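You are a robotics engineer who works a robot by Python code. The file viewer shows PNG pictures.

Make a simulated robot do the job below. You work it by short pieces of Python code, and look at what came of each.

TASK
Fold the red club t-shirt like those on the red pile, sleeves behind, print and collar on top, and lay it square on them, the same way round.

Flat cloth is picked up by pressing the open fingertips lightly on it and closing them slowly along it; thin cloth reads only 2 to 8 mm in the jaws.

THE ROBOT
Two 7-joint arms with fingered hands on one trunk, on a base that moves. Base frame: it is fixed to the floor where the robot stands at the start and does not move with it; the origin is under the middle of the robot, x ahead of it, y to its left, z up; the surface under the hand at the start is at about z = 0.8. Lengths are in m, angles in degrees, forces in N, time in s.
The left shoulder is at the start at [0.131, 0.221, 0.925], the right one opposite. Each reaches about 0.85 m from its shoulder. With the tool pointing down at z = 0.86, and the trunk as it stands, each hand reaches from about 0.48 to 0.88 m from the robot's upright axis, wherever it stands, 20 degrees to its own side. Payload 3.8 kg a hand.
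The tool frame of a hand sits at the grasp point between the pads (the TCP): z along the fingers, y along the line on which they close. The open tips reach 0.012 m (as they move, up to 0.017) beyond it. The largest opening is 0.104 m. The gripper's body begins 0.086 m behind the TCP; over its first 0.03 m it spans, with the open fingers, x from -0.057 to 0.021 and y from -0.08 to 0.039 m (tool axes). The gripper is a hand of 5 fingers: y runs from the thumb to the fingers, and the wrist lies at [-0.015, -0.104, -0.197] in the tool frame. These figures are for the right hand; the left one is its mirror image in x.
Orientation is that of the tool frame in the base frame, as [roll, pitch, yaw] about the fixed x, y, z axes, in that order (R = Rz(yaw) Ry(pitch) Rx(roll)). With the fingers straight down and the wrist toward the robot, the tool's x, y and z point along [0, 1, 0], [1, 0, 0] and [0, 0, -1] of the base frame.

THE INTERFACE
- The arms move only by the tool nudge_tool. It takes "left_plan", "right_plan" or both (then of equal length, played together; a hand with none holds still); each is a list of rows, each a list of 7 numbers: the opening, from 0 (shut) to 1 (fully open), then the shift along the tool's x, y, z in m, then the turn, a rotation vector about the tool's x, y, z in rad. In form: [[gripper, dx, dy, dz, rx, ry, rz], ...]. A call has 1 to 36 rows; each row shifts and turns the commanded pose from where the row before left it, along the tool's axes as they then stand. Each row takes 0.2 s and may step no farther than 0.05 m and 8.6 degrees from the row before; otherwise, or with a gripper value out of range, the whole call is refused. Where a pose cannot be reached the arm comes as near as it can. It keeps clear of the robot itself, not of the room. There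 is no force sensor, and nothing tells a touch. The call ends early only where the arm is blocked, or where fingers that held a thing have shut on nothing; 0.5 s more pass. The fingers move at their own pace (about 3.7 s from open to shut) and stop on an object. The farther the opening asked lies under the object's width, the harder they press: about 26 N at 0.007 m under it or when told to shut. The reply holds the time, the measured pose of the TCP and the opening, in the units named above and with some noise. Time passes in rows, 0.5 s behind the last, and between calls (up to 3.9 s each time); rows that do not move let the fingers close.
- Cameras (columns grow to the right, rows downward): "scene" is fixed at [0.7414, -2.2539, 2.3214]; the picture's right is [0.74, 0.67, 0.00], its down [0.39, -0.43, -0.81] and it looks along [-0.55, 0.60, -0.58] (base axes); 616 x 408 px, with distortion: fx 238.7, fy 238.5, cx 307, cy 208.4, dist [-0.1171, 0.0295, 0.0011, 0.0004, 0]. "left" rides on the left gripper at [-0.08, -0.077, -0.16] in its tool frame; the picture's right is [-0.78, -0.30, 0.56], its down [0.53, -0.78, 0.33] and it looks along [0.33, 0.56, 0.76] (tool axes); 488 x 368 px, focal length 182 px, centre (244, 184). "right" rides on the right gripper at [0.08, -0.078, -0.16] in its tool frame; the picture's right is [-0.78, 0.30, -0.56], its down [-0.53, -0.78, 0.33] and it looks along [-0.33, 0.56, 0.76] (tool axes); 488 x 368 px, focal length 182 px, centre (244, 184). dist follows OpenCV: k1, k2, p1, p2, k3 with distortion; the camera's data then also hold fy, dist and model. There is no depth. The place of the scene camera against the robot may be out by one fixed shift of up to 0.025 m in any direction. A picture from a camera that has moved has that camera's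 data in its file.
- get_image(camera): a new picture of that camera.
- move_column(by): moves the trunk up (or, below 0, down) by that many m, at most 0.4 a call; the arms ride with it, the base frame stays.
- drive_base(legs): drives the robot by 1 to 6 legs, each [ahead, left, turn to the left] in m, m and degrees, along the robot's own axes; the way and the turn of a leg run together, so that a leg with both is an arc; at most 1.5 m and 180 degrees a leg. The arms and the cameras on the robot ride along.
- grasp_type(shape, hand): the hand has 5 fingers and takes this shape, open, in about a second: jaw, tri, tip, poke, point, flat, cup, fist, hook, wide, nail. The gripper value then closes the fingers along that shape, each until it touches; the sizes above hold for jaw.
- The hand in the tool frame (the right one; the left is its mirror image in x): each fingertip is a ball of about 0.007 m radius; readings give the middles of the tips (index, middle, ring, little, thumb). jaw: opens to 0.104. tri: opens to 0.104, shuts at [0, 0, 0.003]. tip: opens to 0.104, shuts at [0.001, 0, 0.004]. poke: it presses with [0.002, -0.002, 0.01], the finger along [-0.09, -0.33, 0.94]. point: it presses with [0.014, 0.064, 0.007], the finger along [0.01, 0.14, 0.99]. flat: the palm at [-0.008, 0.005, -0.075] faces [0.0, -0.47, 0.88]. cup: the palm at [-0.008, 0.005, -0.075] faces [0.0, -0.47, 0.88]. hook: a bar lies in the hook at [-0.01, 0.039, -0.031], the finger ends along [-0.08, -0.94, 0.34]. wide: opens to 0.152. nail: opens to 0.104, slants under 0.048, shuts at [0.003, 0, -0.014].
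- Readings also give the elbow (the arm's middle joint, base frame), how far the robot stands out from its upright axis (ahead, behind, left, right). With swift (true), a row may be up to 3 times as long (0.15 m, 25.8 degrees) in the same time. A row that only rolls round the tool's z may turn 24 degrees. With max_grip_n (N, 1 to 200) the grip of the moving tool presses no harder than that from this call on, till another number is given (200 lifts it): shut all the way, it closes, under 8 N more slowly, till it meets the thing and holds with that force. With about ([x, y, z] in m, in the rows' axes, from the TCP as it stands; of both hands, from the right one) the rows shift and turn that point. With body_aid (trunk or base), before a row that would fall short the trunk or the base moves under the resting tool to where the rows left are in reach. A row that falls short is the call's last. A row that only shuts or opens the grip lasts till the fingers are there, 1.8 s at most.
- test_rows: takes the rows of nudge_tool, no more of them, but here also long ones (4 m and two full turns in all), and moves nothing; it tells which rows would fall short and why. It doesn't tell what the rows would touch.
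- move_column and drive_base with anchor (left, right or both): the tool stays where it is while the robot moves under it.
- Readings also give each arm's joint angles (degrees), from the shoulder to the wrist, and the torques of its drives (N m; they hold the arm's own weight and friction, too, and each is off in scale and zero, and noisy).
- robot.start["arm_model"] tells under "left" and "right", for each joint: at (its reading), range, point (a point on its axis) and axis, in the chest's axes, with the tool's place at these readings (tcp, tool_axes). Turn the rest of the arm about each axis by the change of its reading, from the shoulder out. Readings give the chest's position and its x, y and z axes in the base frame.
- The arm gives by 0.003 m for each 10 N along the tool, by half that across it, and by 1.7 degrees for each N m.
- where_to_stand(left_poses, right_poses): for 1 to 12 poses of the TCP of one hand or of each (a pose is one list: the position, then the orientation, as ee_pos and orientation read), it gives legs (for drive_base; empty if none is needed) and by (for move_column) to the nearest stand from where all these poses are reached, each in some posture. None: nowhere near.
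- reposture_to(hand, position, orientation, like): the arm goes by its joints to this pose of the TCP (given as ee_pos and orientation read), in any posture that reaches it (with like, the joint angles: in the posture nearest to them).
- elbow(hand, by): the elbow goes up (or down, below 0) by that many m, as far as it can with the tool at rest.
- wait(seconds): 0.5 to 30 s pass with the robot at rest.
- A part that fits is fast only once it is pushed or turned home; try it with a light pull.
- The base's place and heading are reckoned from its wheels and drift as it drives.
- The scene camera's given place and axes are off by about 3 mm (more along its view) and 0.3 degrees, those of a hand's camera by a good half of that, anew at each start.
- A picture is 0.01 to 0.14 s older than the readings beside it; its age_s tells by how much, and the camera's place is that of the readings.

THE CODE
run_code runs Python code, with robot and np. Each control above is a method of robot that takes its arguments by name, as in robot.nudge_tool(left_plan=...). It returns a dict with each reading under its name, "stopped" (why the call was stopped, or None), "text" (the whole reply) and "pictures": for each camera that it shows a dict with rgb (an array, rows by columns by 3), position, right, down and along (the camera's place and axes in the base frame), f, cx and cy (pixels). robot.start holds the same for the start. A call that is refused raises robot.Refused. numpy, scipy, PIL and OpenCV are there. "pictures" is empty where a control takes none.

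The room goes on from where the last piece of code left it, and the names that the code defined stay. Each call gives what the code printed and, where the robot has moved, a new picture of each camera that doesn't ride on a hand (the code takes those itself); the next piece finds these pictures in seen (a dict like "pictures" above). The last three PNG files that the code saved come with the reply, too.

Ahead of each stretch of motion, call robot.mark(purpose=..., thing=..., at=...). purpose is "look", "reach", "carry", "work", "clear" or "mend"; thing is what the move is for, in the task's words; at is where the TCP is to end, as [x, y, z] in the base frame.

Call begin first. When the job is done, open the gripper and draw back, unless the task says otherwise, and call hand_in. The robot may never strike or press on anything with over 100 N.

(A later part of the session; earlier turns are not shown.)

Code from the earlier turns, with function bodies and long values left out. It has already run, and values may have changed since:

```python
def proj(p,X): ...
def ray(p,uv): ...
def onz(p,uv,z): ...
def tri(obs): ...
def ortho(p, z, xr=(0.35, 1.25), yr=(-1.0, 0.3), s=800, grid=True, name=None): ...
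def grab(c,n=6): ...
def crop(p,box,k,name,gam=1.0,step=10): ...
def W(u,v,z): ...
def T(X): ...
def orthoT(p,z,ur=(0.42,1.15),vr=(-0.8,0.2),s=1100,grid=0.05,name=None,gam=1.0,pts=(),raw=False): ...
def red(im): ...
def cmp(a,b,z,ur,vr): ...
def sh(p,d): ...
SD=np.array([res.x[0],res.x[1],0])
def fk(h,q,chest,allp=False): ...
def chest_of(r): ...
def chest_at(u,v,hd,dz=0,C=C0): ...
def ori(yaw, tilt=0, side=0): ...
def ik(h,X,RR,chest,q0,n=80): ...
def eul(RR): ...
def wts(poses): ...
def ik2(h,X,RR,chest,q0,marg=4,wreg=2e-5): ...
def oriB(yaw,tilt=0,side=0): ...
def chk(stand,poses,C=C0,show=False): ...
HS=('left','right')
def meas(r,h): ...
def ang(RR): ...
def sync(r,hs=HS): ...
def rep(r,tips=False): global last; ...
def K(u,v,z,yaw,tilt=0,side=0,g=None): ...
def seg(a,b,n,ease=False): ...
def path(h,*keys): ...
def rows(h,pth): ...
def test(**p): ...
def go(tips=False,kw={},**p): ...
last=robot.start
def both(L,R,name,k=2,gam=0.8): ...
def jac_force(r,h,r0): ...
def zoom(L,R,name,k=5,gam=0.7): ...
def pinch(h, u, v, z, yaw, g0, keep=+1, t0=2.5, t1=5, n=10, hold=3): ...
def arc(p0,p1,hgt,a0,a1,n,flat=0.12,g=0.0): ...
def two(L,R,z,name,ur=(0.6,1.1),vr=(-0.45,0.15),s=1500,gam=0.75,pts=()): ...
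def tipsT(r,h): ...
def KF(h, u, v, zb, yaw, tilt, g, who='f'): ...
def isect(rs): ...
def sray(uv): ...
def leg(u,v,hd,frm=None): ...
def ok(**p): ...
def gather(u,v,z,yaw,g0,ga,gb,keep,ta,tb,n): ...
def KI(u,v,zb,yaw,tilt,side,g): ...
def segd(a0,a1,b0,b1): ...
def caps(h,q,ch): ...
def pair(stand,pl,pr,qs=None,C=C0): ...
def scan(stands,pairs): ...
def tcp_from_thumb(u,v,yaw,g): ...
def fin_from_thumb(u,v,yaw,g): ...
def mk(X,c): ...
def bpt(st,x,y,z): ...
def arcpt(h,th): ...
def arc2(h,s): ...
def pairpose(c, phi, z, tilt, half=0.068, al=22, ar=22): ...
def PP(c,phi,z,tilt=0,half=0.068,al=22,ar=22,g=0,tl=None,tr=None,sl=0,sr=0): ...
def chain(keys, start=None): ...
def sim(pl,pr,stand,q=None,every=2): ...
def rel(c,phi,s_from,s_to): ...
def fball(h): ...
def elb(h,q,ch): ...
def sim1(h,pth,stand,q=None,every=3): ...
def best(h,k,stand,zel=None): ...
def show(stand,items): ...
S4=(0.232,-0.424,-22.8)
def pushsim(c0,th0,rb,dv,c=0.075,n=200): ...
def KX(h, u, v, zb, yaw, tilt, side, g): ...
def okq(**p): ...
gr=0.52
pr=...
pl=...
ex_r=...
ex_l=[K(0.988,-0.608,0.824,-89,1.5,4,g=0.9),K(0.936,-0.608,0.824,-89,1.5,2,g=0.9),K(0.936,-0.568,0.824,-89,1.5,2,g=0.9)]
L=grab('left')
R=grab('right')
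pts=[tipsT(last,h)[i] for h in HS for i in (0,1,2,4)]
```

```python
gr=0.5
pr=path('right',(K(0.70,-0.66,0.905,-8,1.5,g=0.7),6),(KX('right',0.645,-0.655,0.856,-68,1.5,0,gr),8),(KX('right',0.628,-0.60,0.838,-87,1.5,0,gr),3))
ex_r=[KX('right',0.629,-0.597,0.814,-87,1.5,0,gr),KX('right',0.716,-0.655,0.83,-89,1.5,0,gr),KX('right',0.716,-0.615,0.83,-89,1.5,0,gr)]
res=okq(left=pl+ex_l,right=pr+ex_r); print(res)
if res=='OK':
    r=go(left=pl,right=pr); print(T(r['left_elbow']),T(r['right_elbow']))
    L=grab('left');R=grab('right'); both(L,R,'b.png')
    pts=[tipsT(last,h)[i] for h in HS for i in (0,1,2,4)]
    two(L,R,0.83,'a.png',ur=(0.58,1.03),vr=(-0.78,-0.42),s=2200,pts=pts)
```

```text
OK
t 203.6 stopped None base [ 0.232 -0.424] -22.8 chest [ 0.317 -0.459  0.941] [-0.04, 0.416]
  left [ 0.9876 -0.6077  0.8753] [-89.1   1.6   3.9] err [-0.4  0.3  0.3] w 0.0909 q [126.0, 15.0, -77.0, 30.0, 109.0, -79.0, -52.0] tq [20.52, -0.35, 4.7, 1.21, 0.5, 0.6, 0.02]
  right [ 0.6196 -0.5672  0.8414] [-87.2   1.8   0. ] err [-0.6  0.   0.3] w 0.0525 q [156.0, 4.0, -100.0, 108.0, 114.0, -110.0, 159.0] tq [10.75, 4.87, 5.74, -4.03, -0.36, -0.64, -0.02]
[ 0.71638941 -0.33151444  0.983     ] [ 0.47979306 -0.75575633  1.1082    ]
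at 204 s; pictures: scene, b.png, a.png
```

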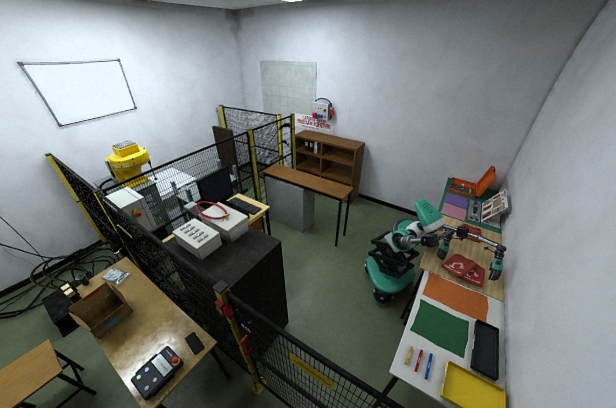

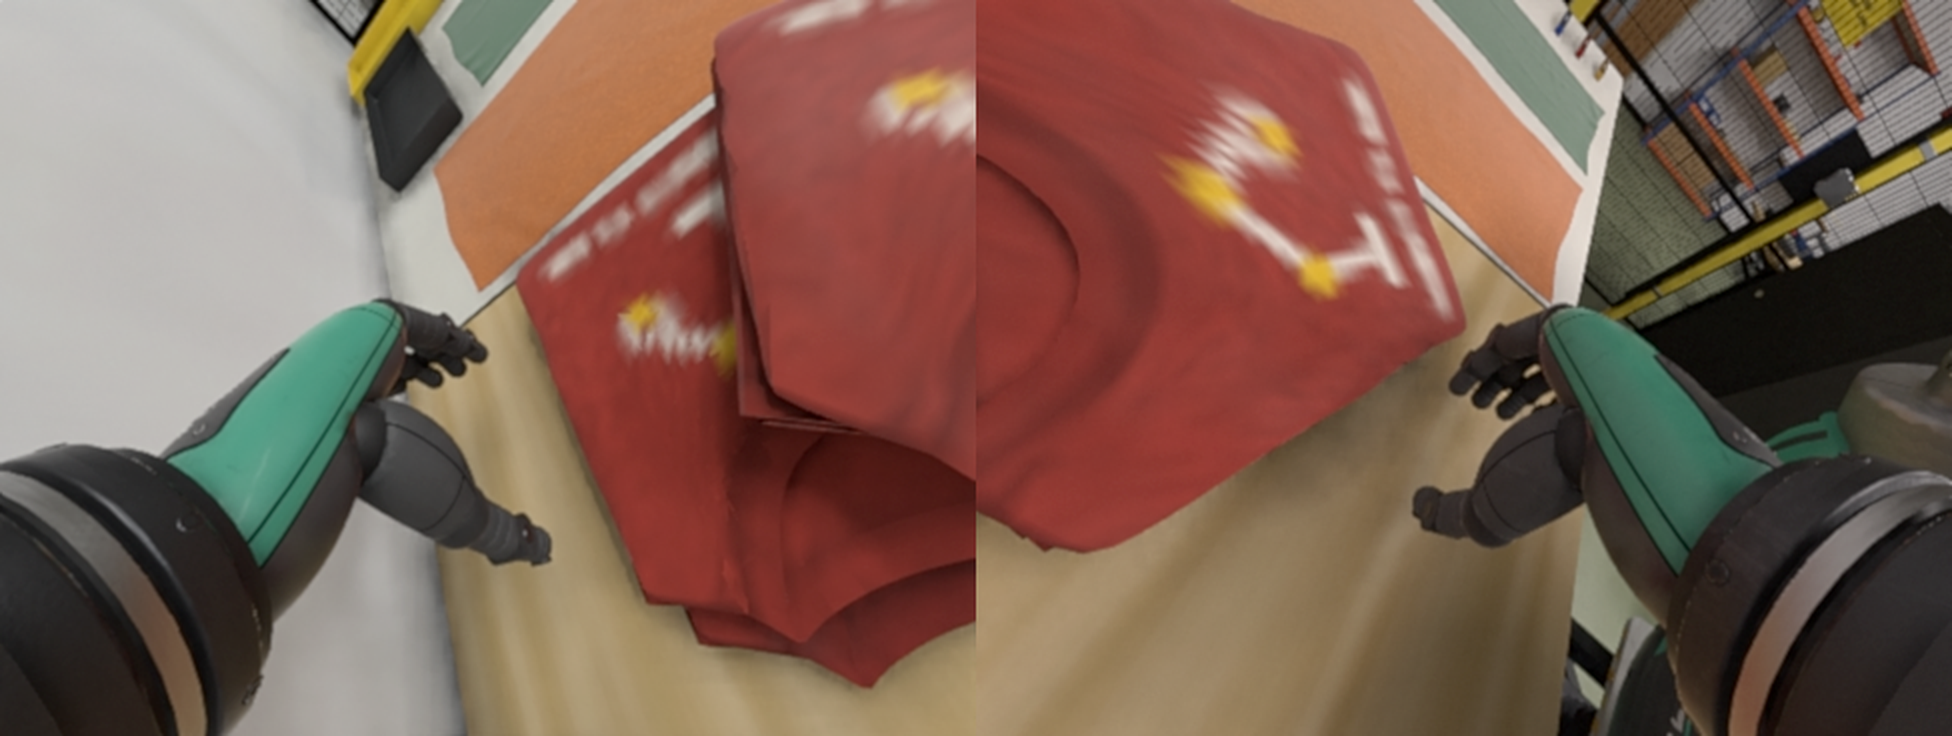

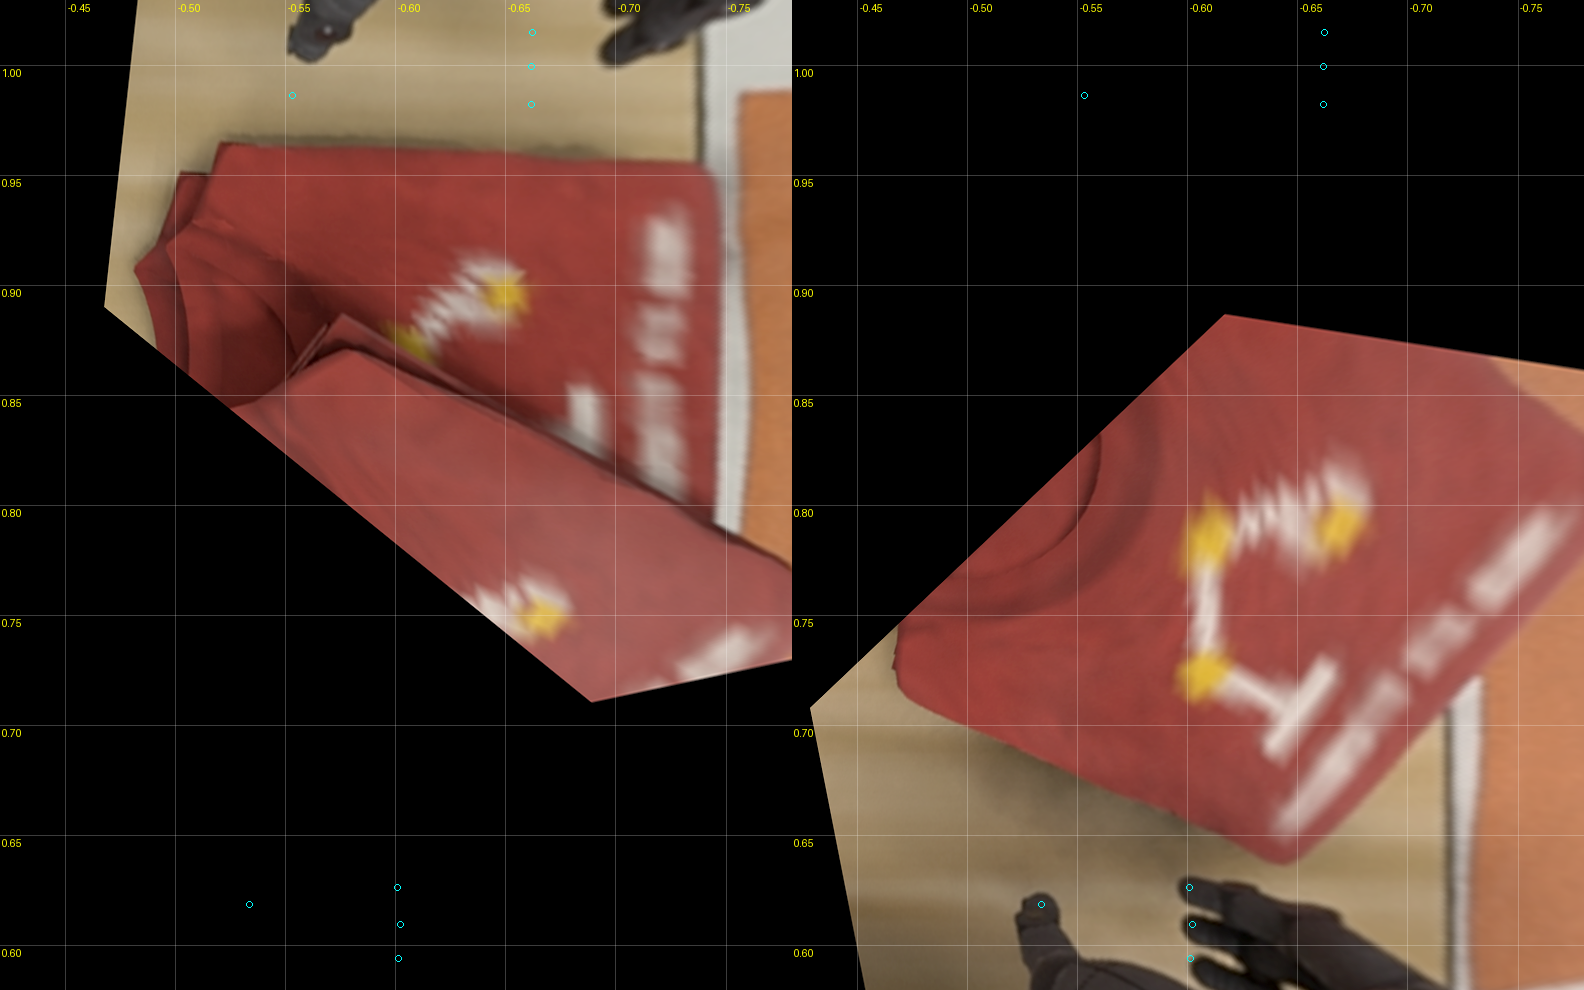

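```python
robot.mark(purpose='mend',thing='push the shirts of the red pile back together',at=W(0.71,-0.62,0.833).tolist())
rfree=last
pr=path('right',(KX('right',0.633,-0.598,0.815,-87,1.5,0,gr),4),(KX('right',0.65,-0.604,0.815,-87,1.5,0,gr),3),(KX('right',0.682,-0.625,0.823,-88,1.5,0,gr),7))
pl=path('left',(K(0.986,-0.61,0.826,-90,1.5,3,g=0.9),4),(K(0.974,-0.61,0.826,-91,1.5,2,g=0.9),3),(K(0.96,-0.61,0.826,-91,1.5,1,g=0.9),7))
if ok(left=pl,right=pr): r=go(left=pl,right=pr); print(T(r['left_elbow']),T(r['right_elbow']))
L=grab('left');R=grab('right'); both(L,R,'b.png')
pts=[tipsT(last,h)[i] for h in HS for i in (0,1,2,4)]
two(L,R,0.845,'a.png',ur=(0.58,1.03),vr=(-0.78,-0.42),s=2200,pts=pts)
S=grab('scene',8); crop(S,(435,240,500,295),15,'c.png',gam=0.7,step=5)
```

```text
t 206.9 stopped None base [ 0.232 -0.424] -22.8 chest [ 0.318 -0.459  0.941] [-0.04, 0.416]
  left [ 0.9608 -0.6093  0.8258] [-91.    1.4   1.1] err [ 0.8  0.7 -0.2] w 0.0957 q [121.0, 24.0, -79.0, 47.0, 111.0, -74.0, -47.0] tq [20.05, -1.88, 6.24, 0.89, 0.62, 0.09, -0.02]
  right [ 0.6746 -0.592   0.827 ] [-88.1   1.6  -0.3] err [-0.2  0.1  0.9] w 0.0531 q [152.0, 3.0, -105.0, 99.0, 107.0, -109.0, 151.0] tq [12.19, 3.49, 5.82, -4.3, -0.48, -0.55, 0.05]
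[ 0.7272861  -0.29180157  0.954     ] [ 0.49137722 -0.75873241  1.0929    ]
at 207 s; pictures: scene, b.png, a.png, c.png
```

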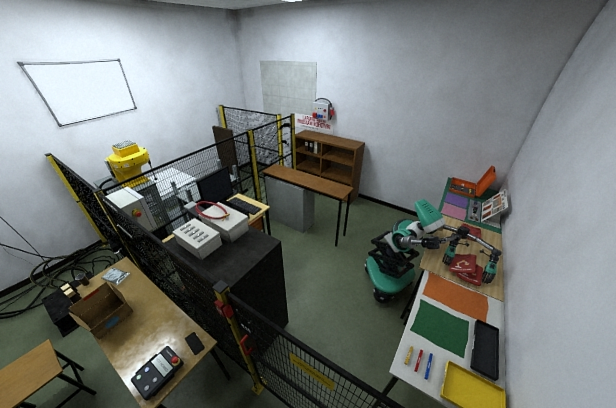

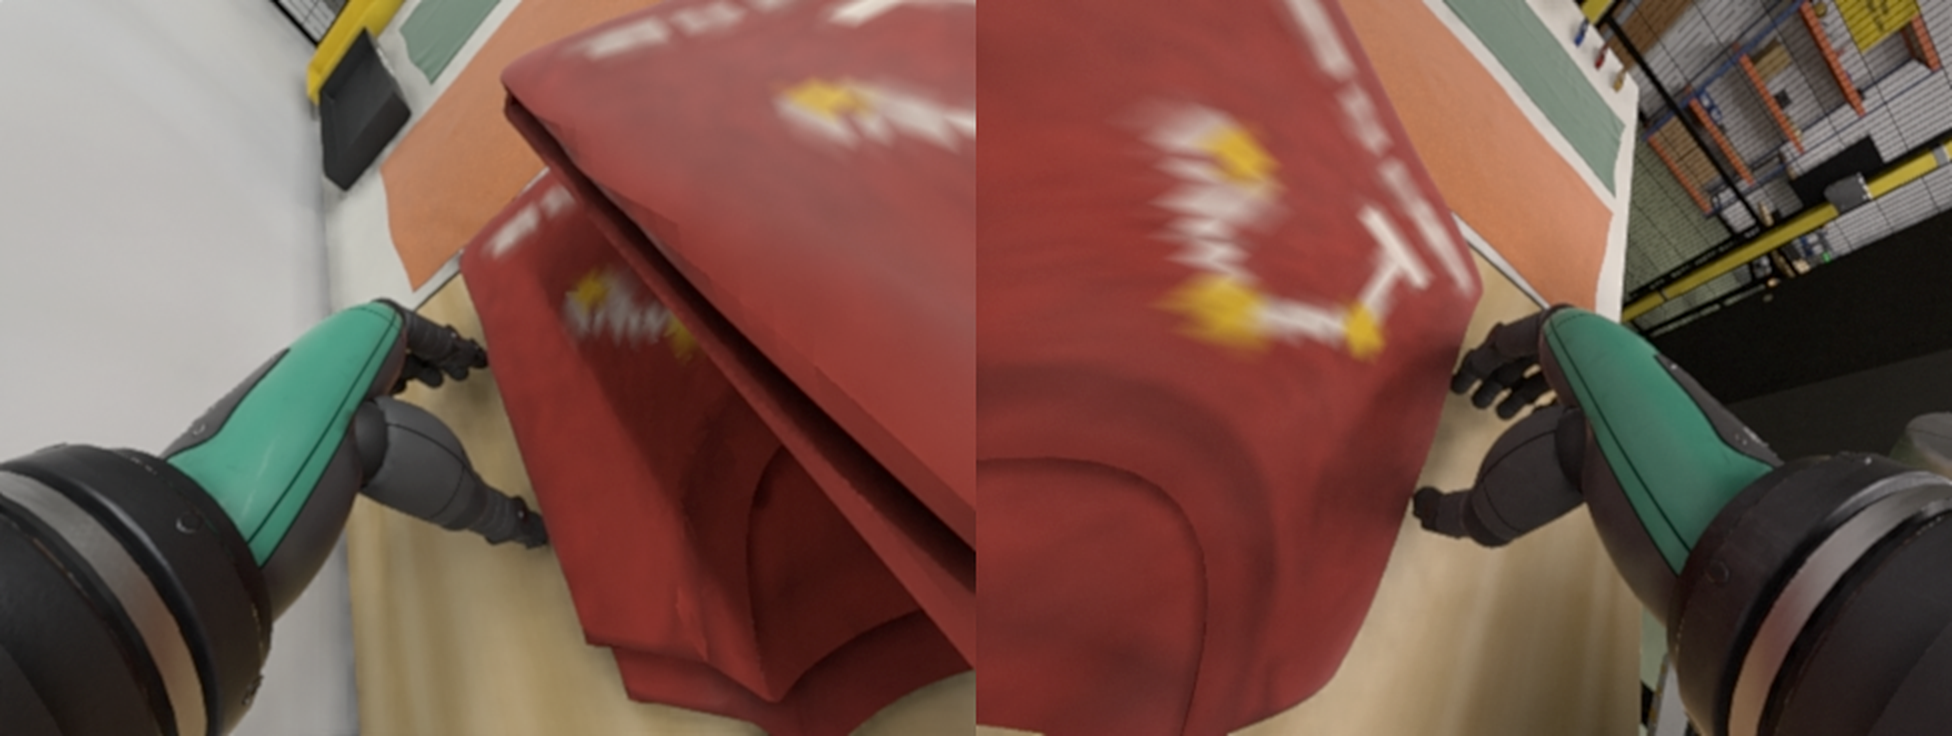

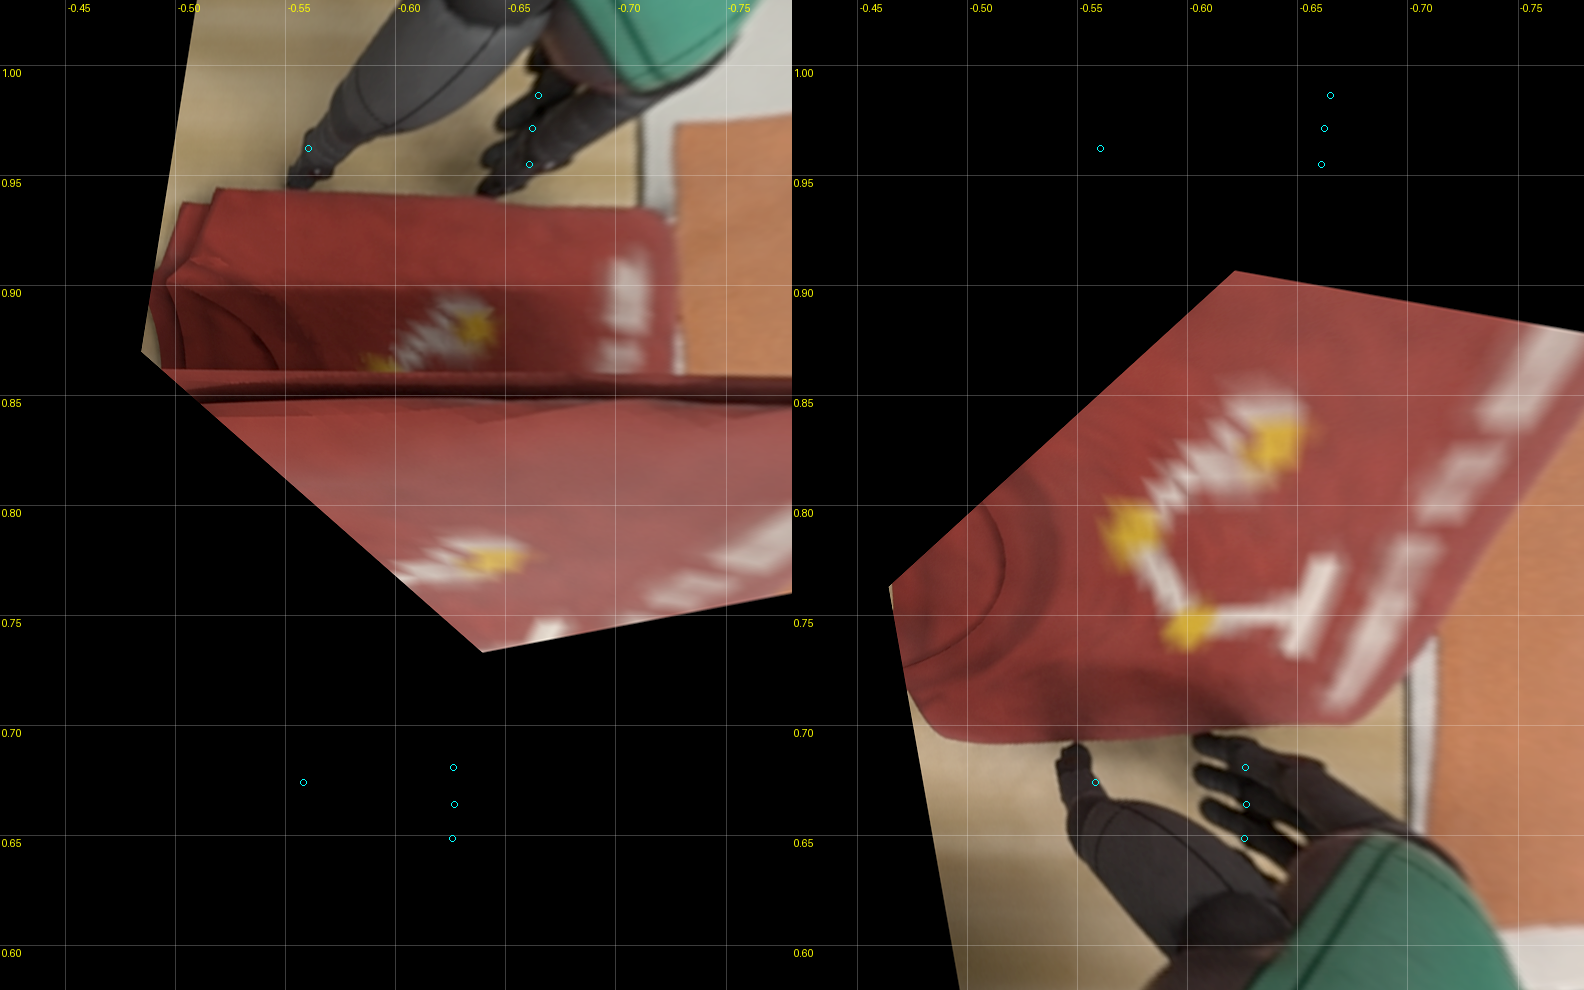

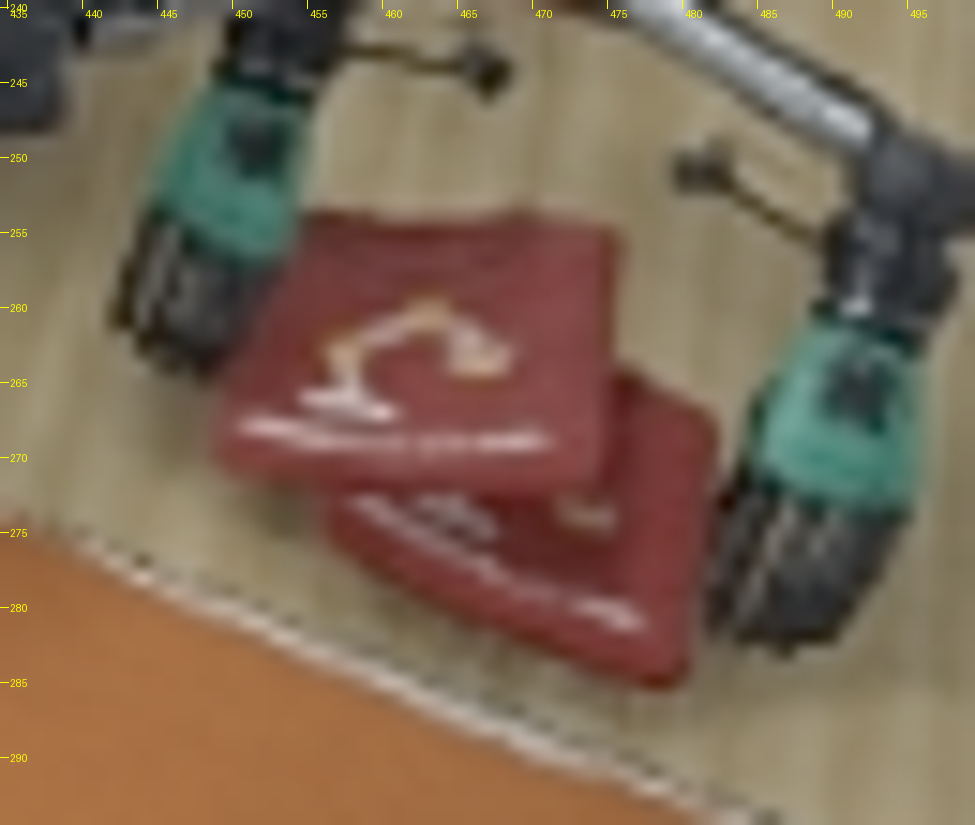

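```python
pr=path('right',(KX('right',0.688,-0.626,0.846,-88,1.5,0,gr),7),(KX('right',0.711,-0.627,0.846,-88.5,1.5,0,gr),6,1))
pl=path('left',(K(0.952,-0.607,0.826,-89,1.5,1,g=0.9),7),(K(0.939,-0.602,0.826,-85.5,1.5,0,g=0.9),6,1))
if ok(left=pl,right=pr): r=go(left=pl,right=pr); print(T(r['left_elbow']),T(r['right_elbow']))
L=grab('left');R=grab('right'); both(L,R,'b.png')
pts=[tipsT(last,h)[i] for h in HS for i in (0,1,2,4)]
two(L,R,0.853,'a.png',ur=(0.66,1.0),vr=(-0.78,-0.42),s=2400,pts=pts)
S=grab('scene',8); crop(S,(435,240,500,295),15,'c.png',gam=0.7,step=5)
```

```text
t 210.0 stopped None base [ 0.232 -0.424] -22.8 chest [ 0.318 -0.459  0.941] [-0.04, 0.416]
  left [ 0.9401 -0.6015  0.8263] [-85.7   1.7  -0. ] err [1.1 0.5 0.3] w 0.0936 q [120.0, 31.0, -80.0, 61.0, 109.0, -70.0, -35.0] tq [18.12, -1.87, 7.36, 1.83, 1.3, -0.42, 0.27]
  right [ 0.7041 -0.594   0.8506] [-88.3   1.5   0.2] err [-0.1  0.   1.5] w 0.0525 q [152.0, 2.0, -104.0, 91.0, 106.0, -111.0, 145.0] tq [12.96, 4.81, 5.18, -4.55, -1.05, 0.03, 0.28]
[ 0.72800656 -0.25448547  0.9498    ] [ 0.4951013  -0.74888045  1.092     ]
at 210 s; pictures: scene, b.png, a.png, c.png
```

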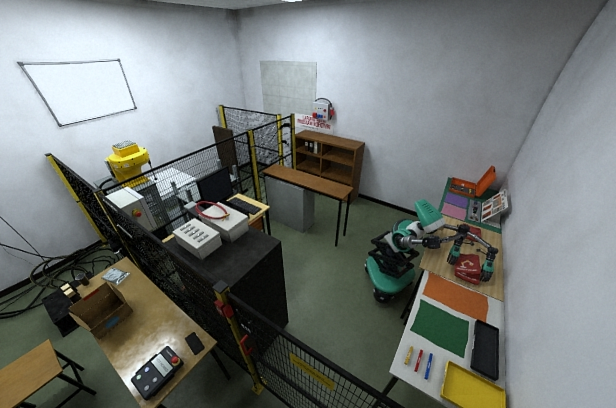

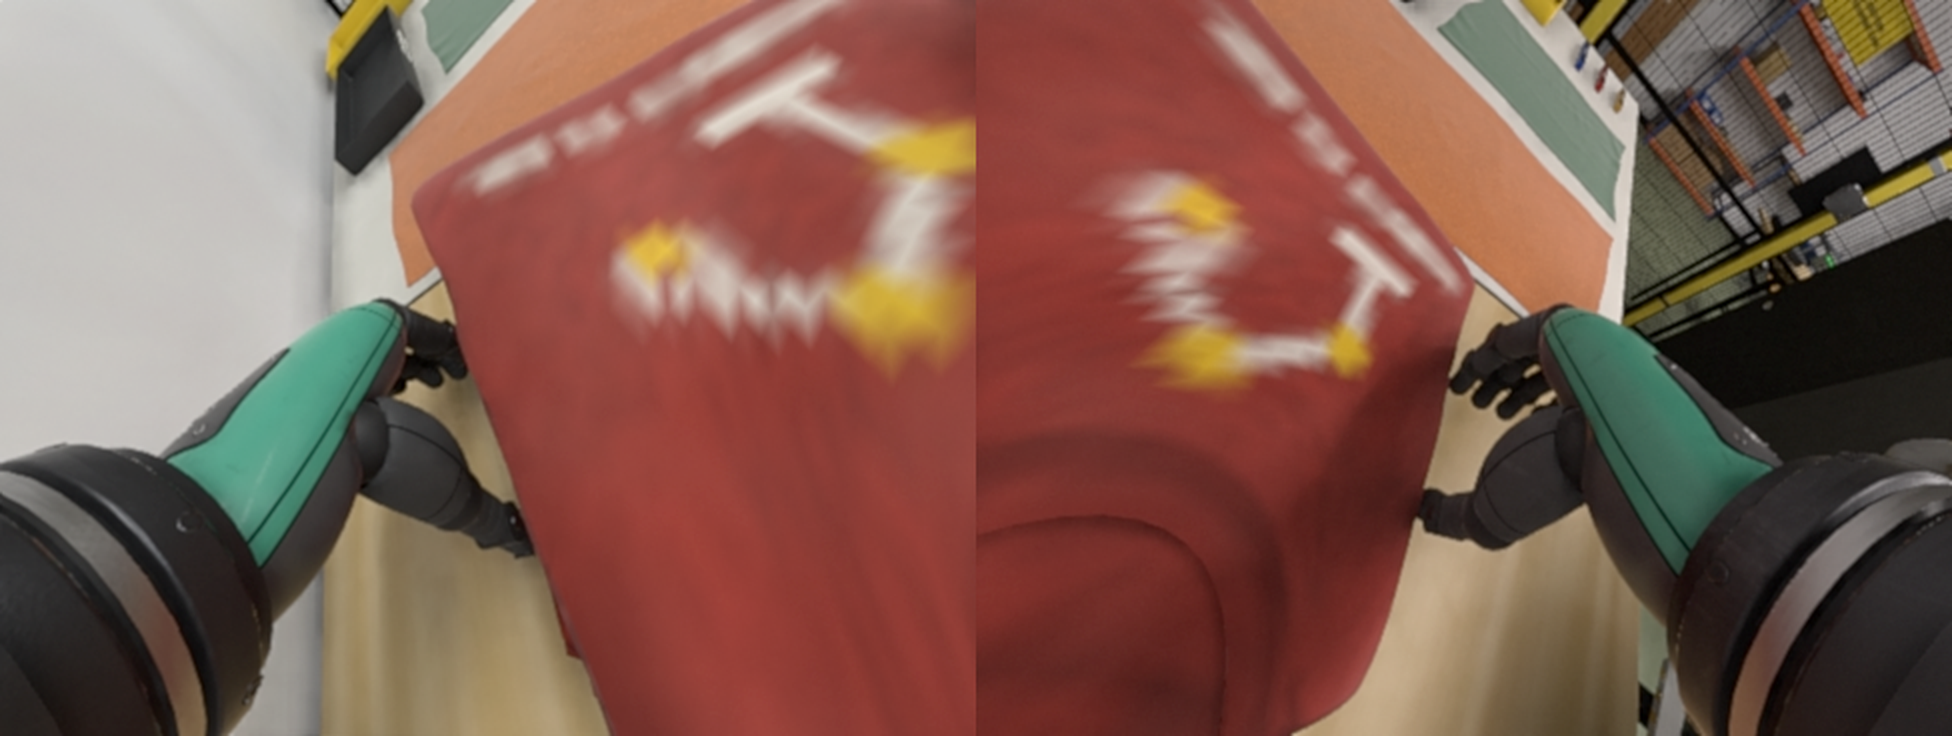

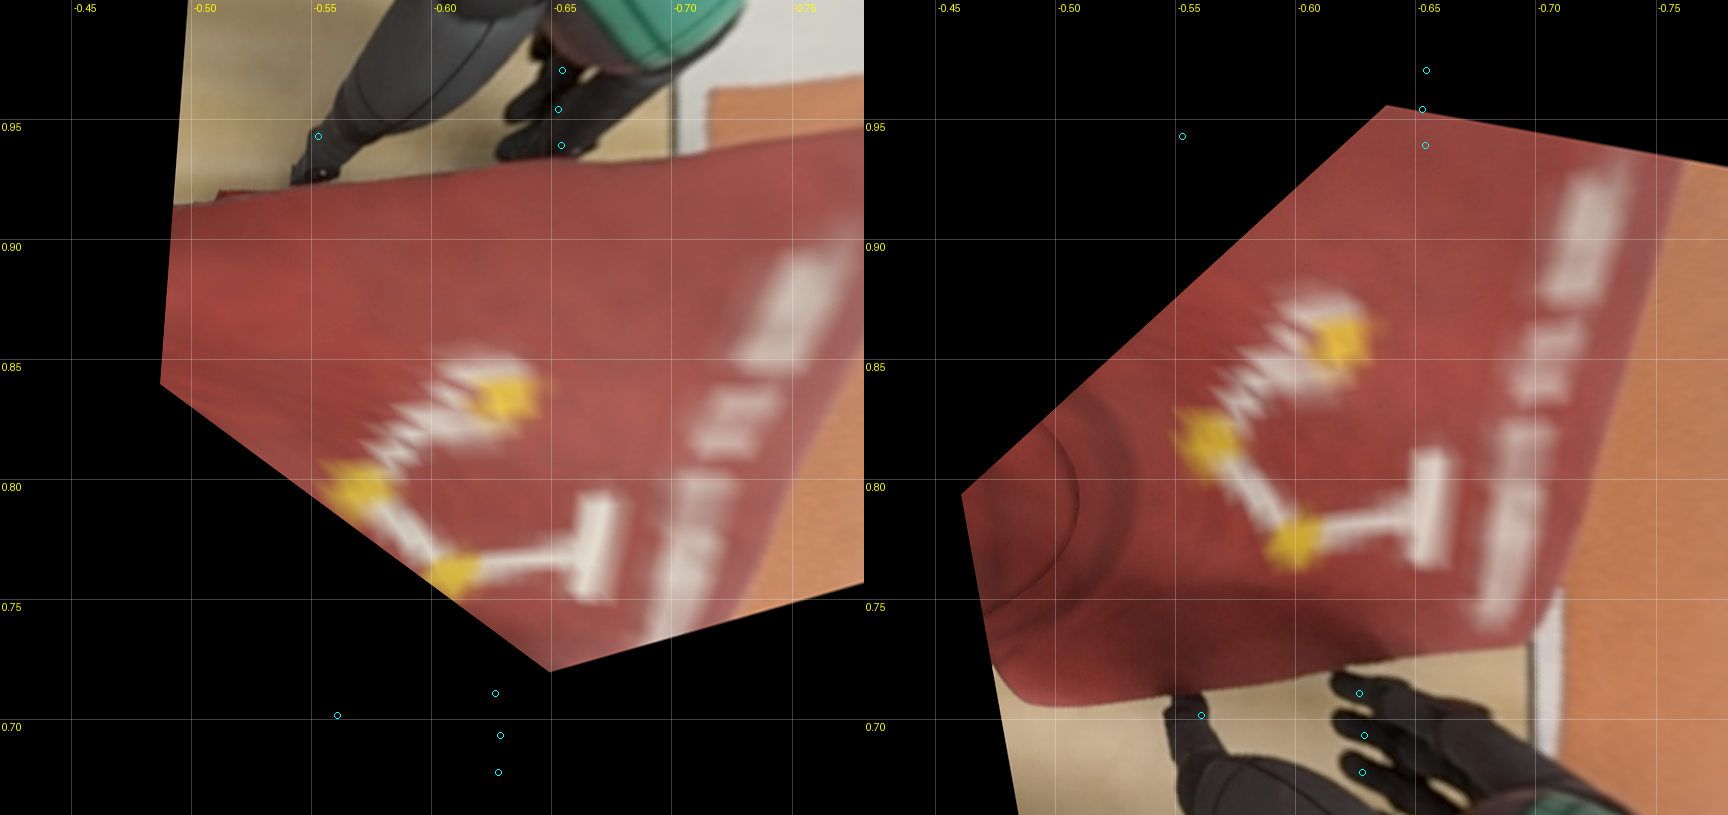

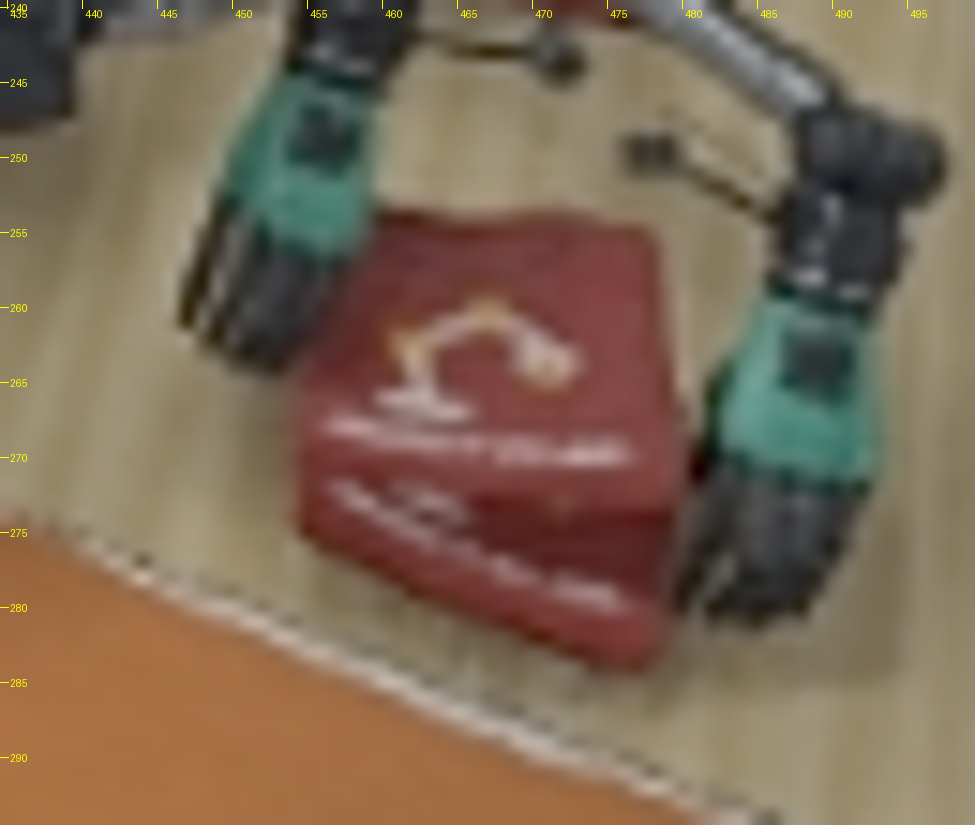

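```python
for nm,a,b in [('j3',(328,125),(112,104)),('j2',(448,156),(112,178))]:
    X,e=tri([(L,a),(R,b)]); print(nm,T(X).round(3),e)
pl=path('left',(K(0.940,-0.602,0.827,-86,1.5,-9,g=0.9),9))
if ok(left=pl): r=go(left=pl); print(T(r['left_elbow']),T(r['right_elbow']))
L=grab('left');R=grab('right'); both(L,R,'b.png')
pts=[tipsT(last,h)[i] for h in HS for i in (0,1,2,4)]
two(L,R,0.855,'a.png',ur=(0.66,1.0),vr=(-0.78,-0.42),s=2400,pts=pts)
S=grab('scene',8); crop(S,(435,240,500,295),15,'c.png',gam=0.7,step=5)
```

```text
j3 [ 0.839 -0.595  0.892] [array([3.8, 4.7]), array([ 2.3, -4.5])]
j2 [ 0.81  -0.556  0.883] [array([4.7, 5.8]), array([ 3.3, -3.7])]
t 212.6 stopped None base [ 0.232 -0.424] -22.8 chest [ 0.318 -0.459  0.941] [-0.04, 0.416]
  left [ 0.9401 -0.6017  0.8268] [-86.    1.6  -8.9] err [ 0.1  0.3 -0.2] w 0.096 q [120.0, 25.0, -78.0, 47.0, 114.0, -78.0, -38.0] tq [20.68, -0.24, 6.75, 1.32, 0.64, 0.43, 0.05]
  right [ 0.7045 -0.5941  0.8496] [-88.5   1.6   0.3] err [ 0.3 -0.   0.5] w 0.0522 q [152.0, 1.0, -104.0, 91.0, 105.0, -111.0, 145.0] tq [13.19, 3.58, 5.87, -4.43, -0.42, -0.68, 0.1]
[ 0.72837117 -0.28599876  0.9491    ] [ 0.4951013  -0.74888045  1.092     ]
at 213 s; pictures: scene, b.png, a.png, c.png
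```

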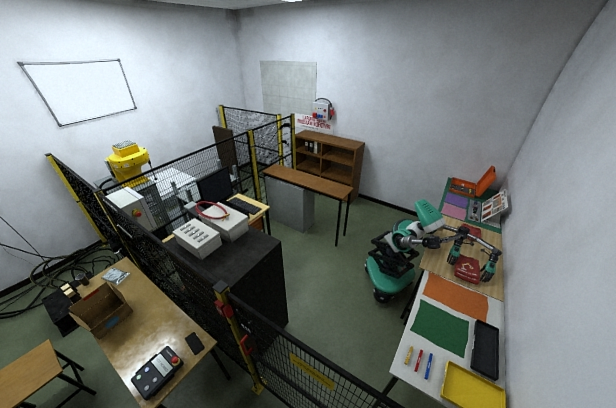

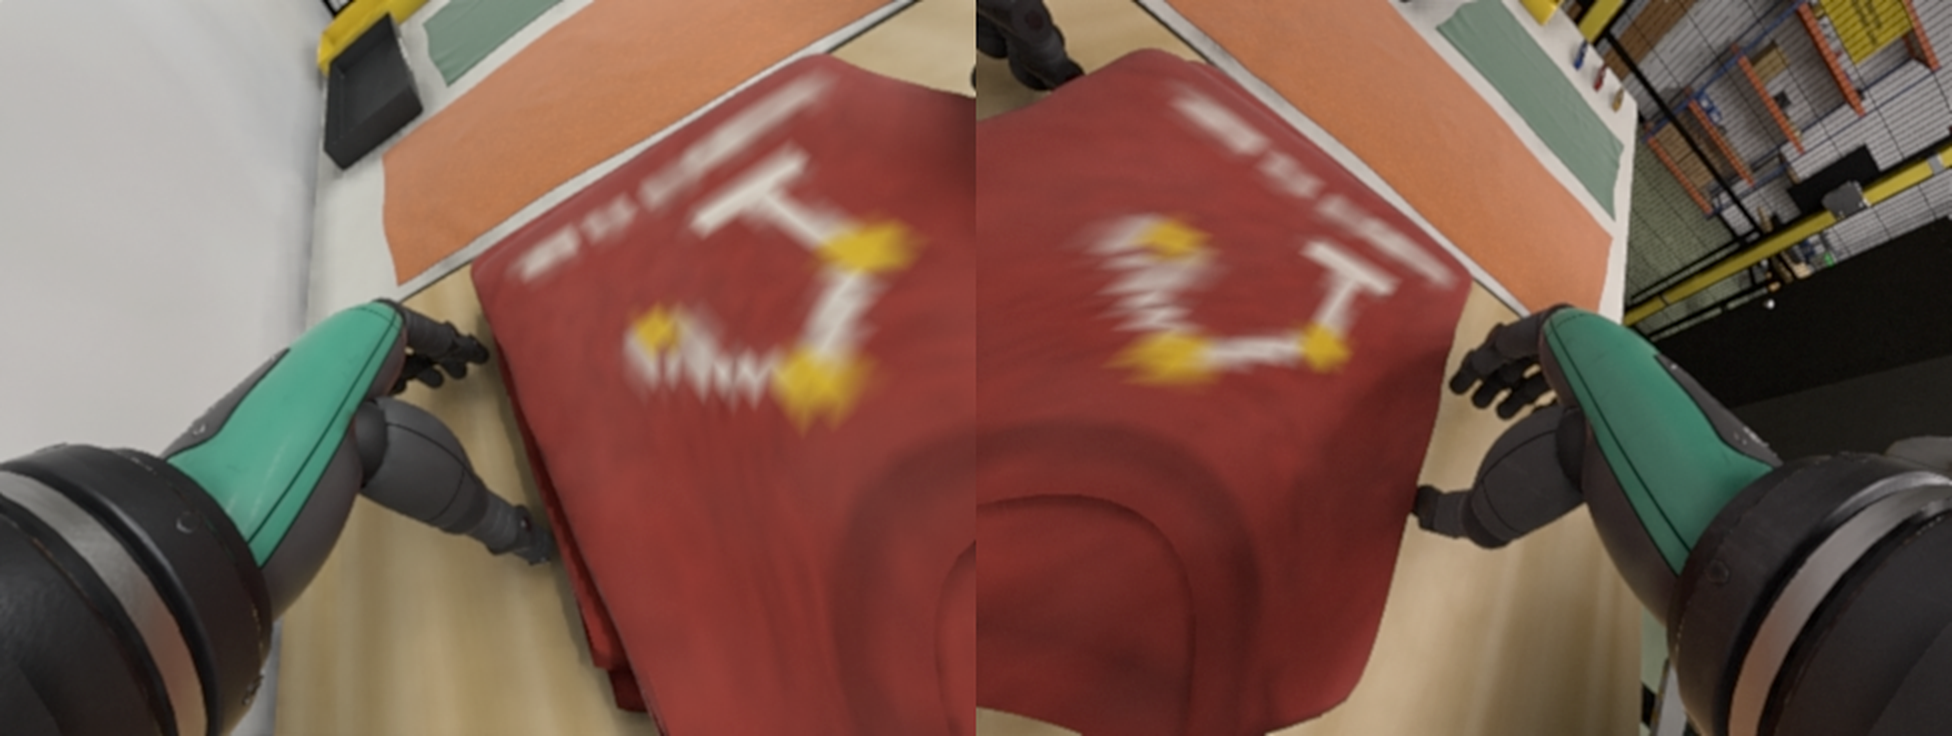

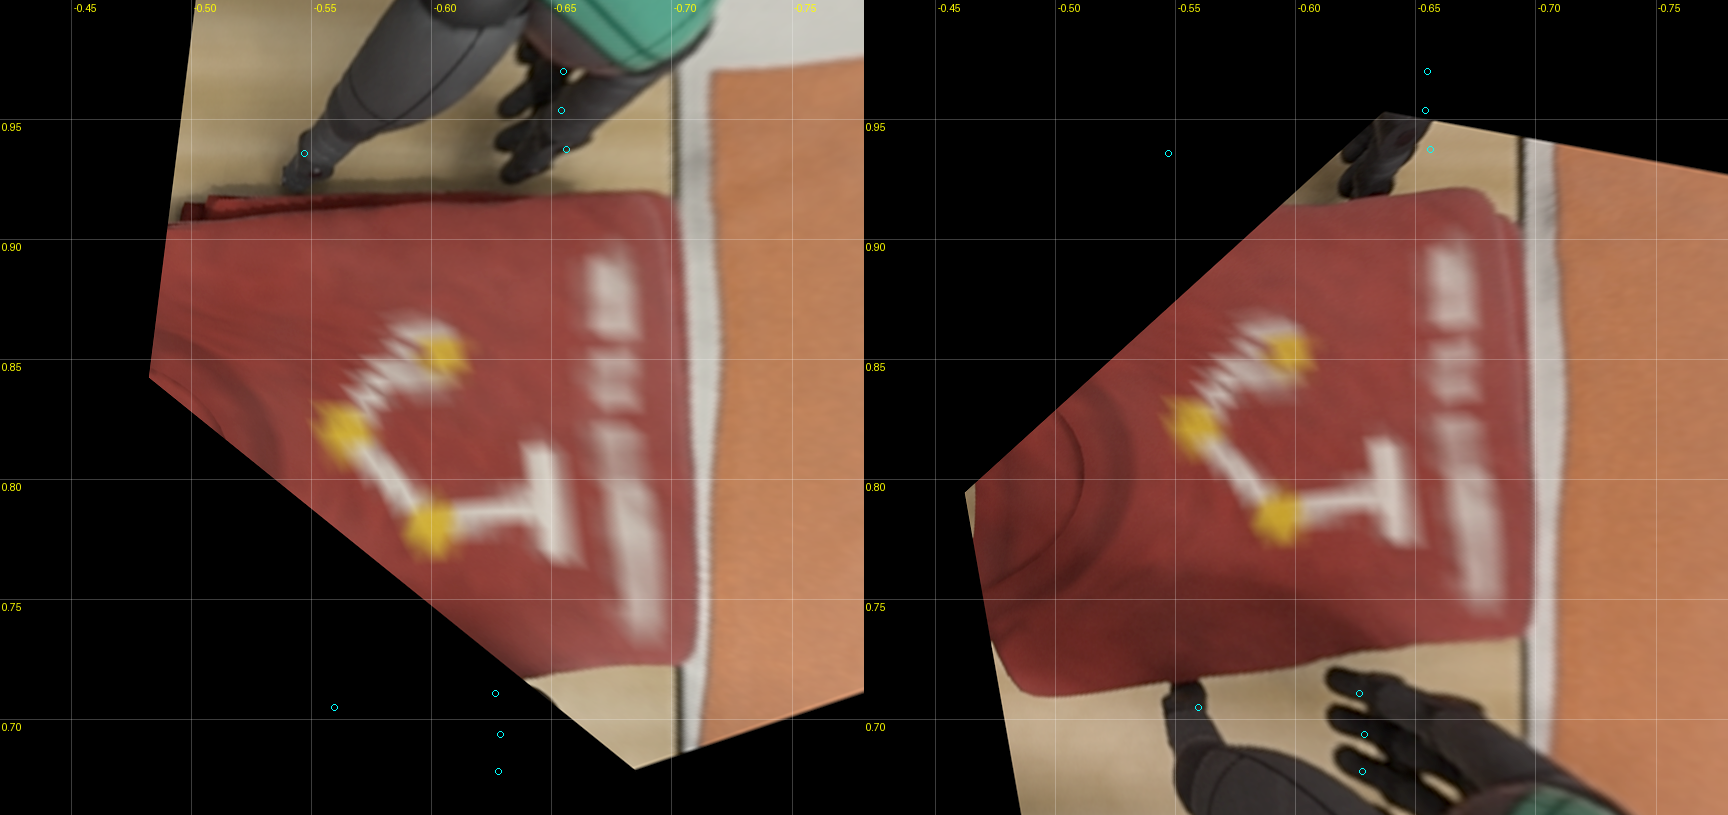

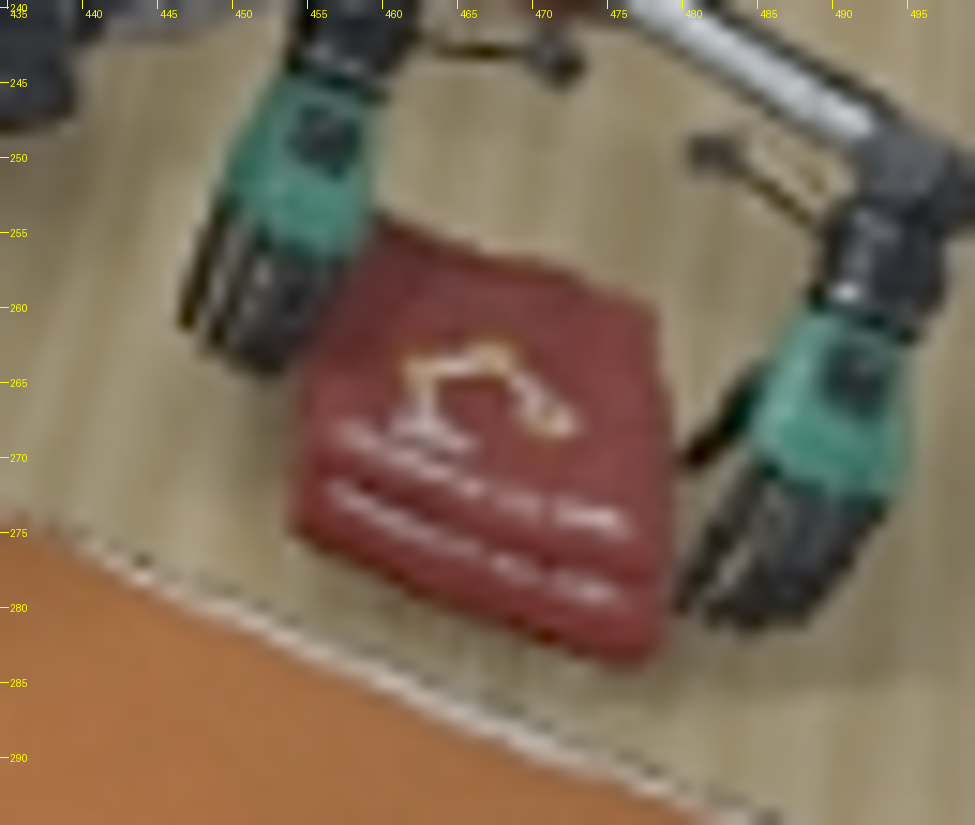

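```python
Sx=sh(S,SD); crop(S,(470,285,510,320),20,'c.png',gam=0.8,step=5)
print('orange corner',T(tri([(L,(198.5,142)),(Sx,(486.8,298.8))])[0]).round(3))
pr=path('right',(K(0.698,-0.605,0.885,-86,1.5,0,g=0.55),2),(K(0.76,-0.71,0.895,-40,1.5,0,g=0.85),7),(K(0.826,-0.768,0.875,0,1.5,0,g=1),6))
pl=path('left',(K(0.945,-0.595,0.885,-84,1.5,-7,g=0.9),2),(K(0.89,-0.49,0.90,-40,1.5,-3,g=0.9),7),(K(0.813,-0.425,0.875,5,1.5,0,g=0.9),6))
ex_r=[K(0.826,-0.765,0.827,0,1.5,4,g=1),K(0.824,-0.715,0.827,0,1.5,4,g=1)];ex_l=[K(0.813,-0.435,0.827,5,1.5,-4,g=0.9)]*2
print(T(ex_r[0][1][:,2]).round(2),T(ex_l[0][1][:,2]).round(2))
res=okq(left=pl+ex_l,right=pr+ex_r); print(res); q=sim(pl+ex_l,pr+ex_r,S4,every=3)
```

```text
orange corner [ 1.006 -0.791  0.802]
[ 0.03  0.07 -1.  ] [ 0.03 -0.07 -1.  ]
OK
0 [122  26 -77  48 114 -79 -36] e 0 el [ 0.73 -0.28  0.96] [ 154    3 -103   92  106 -112  143] e 0 el [ 0.49 -0.76  1.1 ] 58
3 [126  39 -79  69 108 -74 -15] e 0 el [ 0.72 -0.22  0.97] [ 155   11 -103   97   98 -107  126] e 0 el [ 0.47 -0.79  1.11] 36
6 [130  52 -83  91  96 -70  13] e 0 el [ 0.7  -0.15  0.98] [ 154   22 -104  102   88  -95  104] e 0 el [ 0.44 -0.84  1.1 ] 39
9 [135  60 -85 107  83 -76  40] e 0 el [ 0.68 -0.11  0.98] [ 151   32 -104  103   83  -82   80] e 0 el [ 0.42 -0.88  1.07] 70
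12 [138  63 -87 120  75 -90  69] e 0 el [ 0.67 -0.1   0.99] [ 146   37 -102   97   84  -69   54] e 0 el [ 0.41 -0.9   1.04] 99
15 [135  65 -91 131  68 -95  91] e 0 el [ 0.67 -0.09  0.97] [ 136   40 -101   92   89  -56   34] e 0 el [ 0.41 -0.92  1.  ] 142
16 [135  65 -91 131  68 -95  91] e 0 el [ 0.67 -0.09  0.97] [ 137   36 -101   95   86  -57   43] e 0 el [ 0.43 -0.91  1.01] 92
at 213 s; pictures: scene, c.png
```

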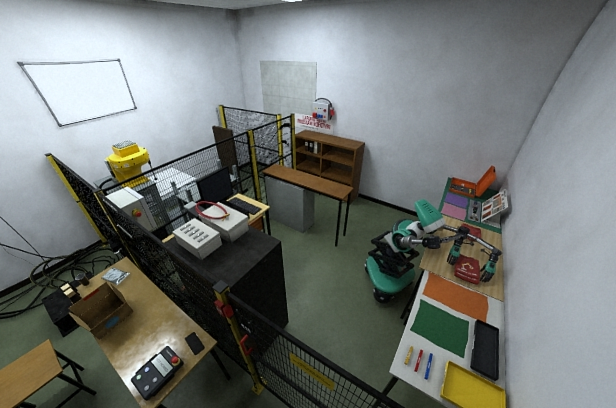

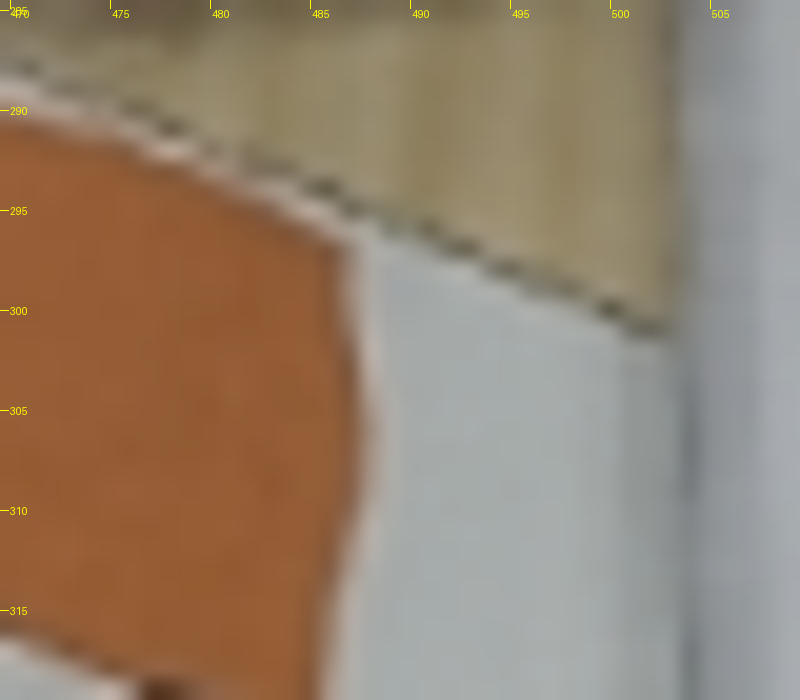

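```python
robot.mark(purpose='mend',thing='square the ends of the red pile',at=W(0.824,-0.715,0.827).tolist())
r=go(left=pl,right=pr); print(T(r['left_elbow']),T(r['right_elbow']))
L=grab('left');R=grab('right'); both(L,R,'b.png')
pts=[tipsT(last,h)[i] for h in HS for i in (0,1,2,4)]
two(L,R,0.835,'a.png',ur=(0.68,0.98),vr=(-0.8,-0.40),s=2300,pts=pts)
```

```text
t 216.7 stopped None base [ 0.232 -0.424] -22.8 chest [ 0.318 -0.459  0.94 ] [-0.04, 0.416]
  left [ 0.8138 -0.4239  0.8737] [ 5.   1.8 -0.3] err [ 0.8  1.1 -1.3] w 0.0939 q [144.0, 62.0, -93.0, 126.0, 75.0, -99.0, 86.0] tq [11.39, -3.95, 7.37, -2.15, -0.83, 0.02, -0.02]
  right [ 0.8257 -0.7676  0.8762] [-0.2  1.6  0.1] err [-0.3  0.4  1.2] w 0.1017 q [141.0, 38.0, -100.0, 89.0, 90.0, -63.0, 31.0] tq [16.71, -0.17, 8.4, -2.91, -0.39, 0.73, 0.11]
[ 0.66273142 -0.09778584  0.999     ] [ 0.41506035 -0.90865985  1.0239    ]
at 217 s; pictures: scene, b.png, a.png
```

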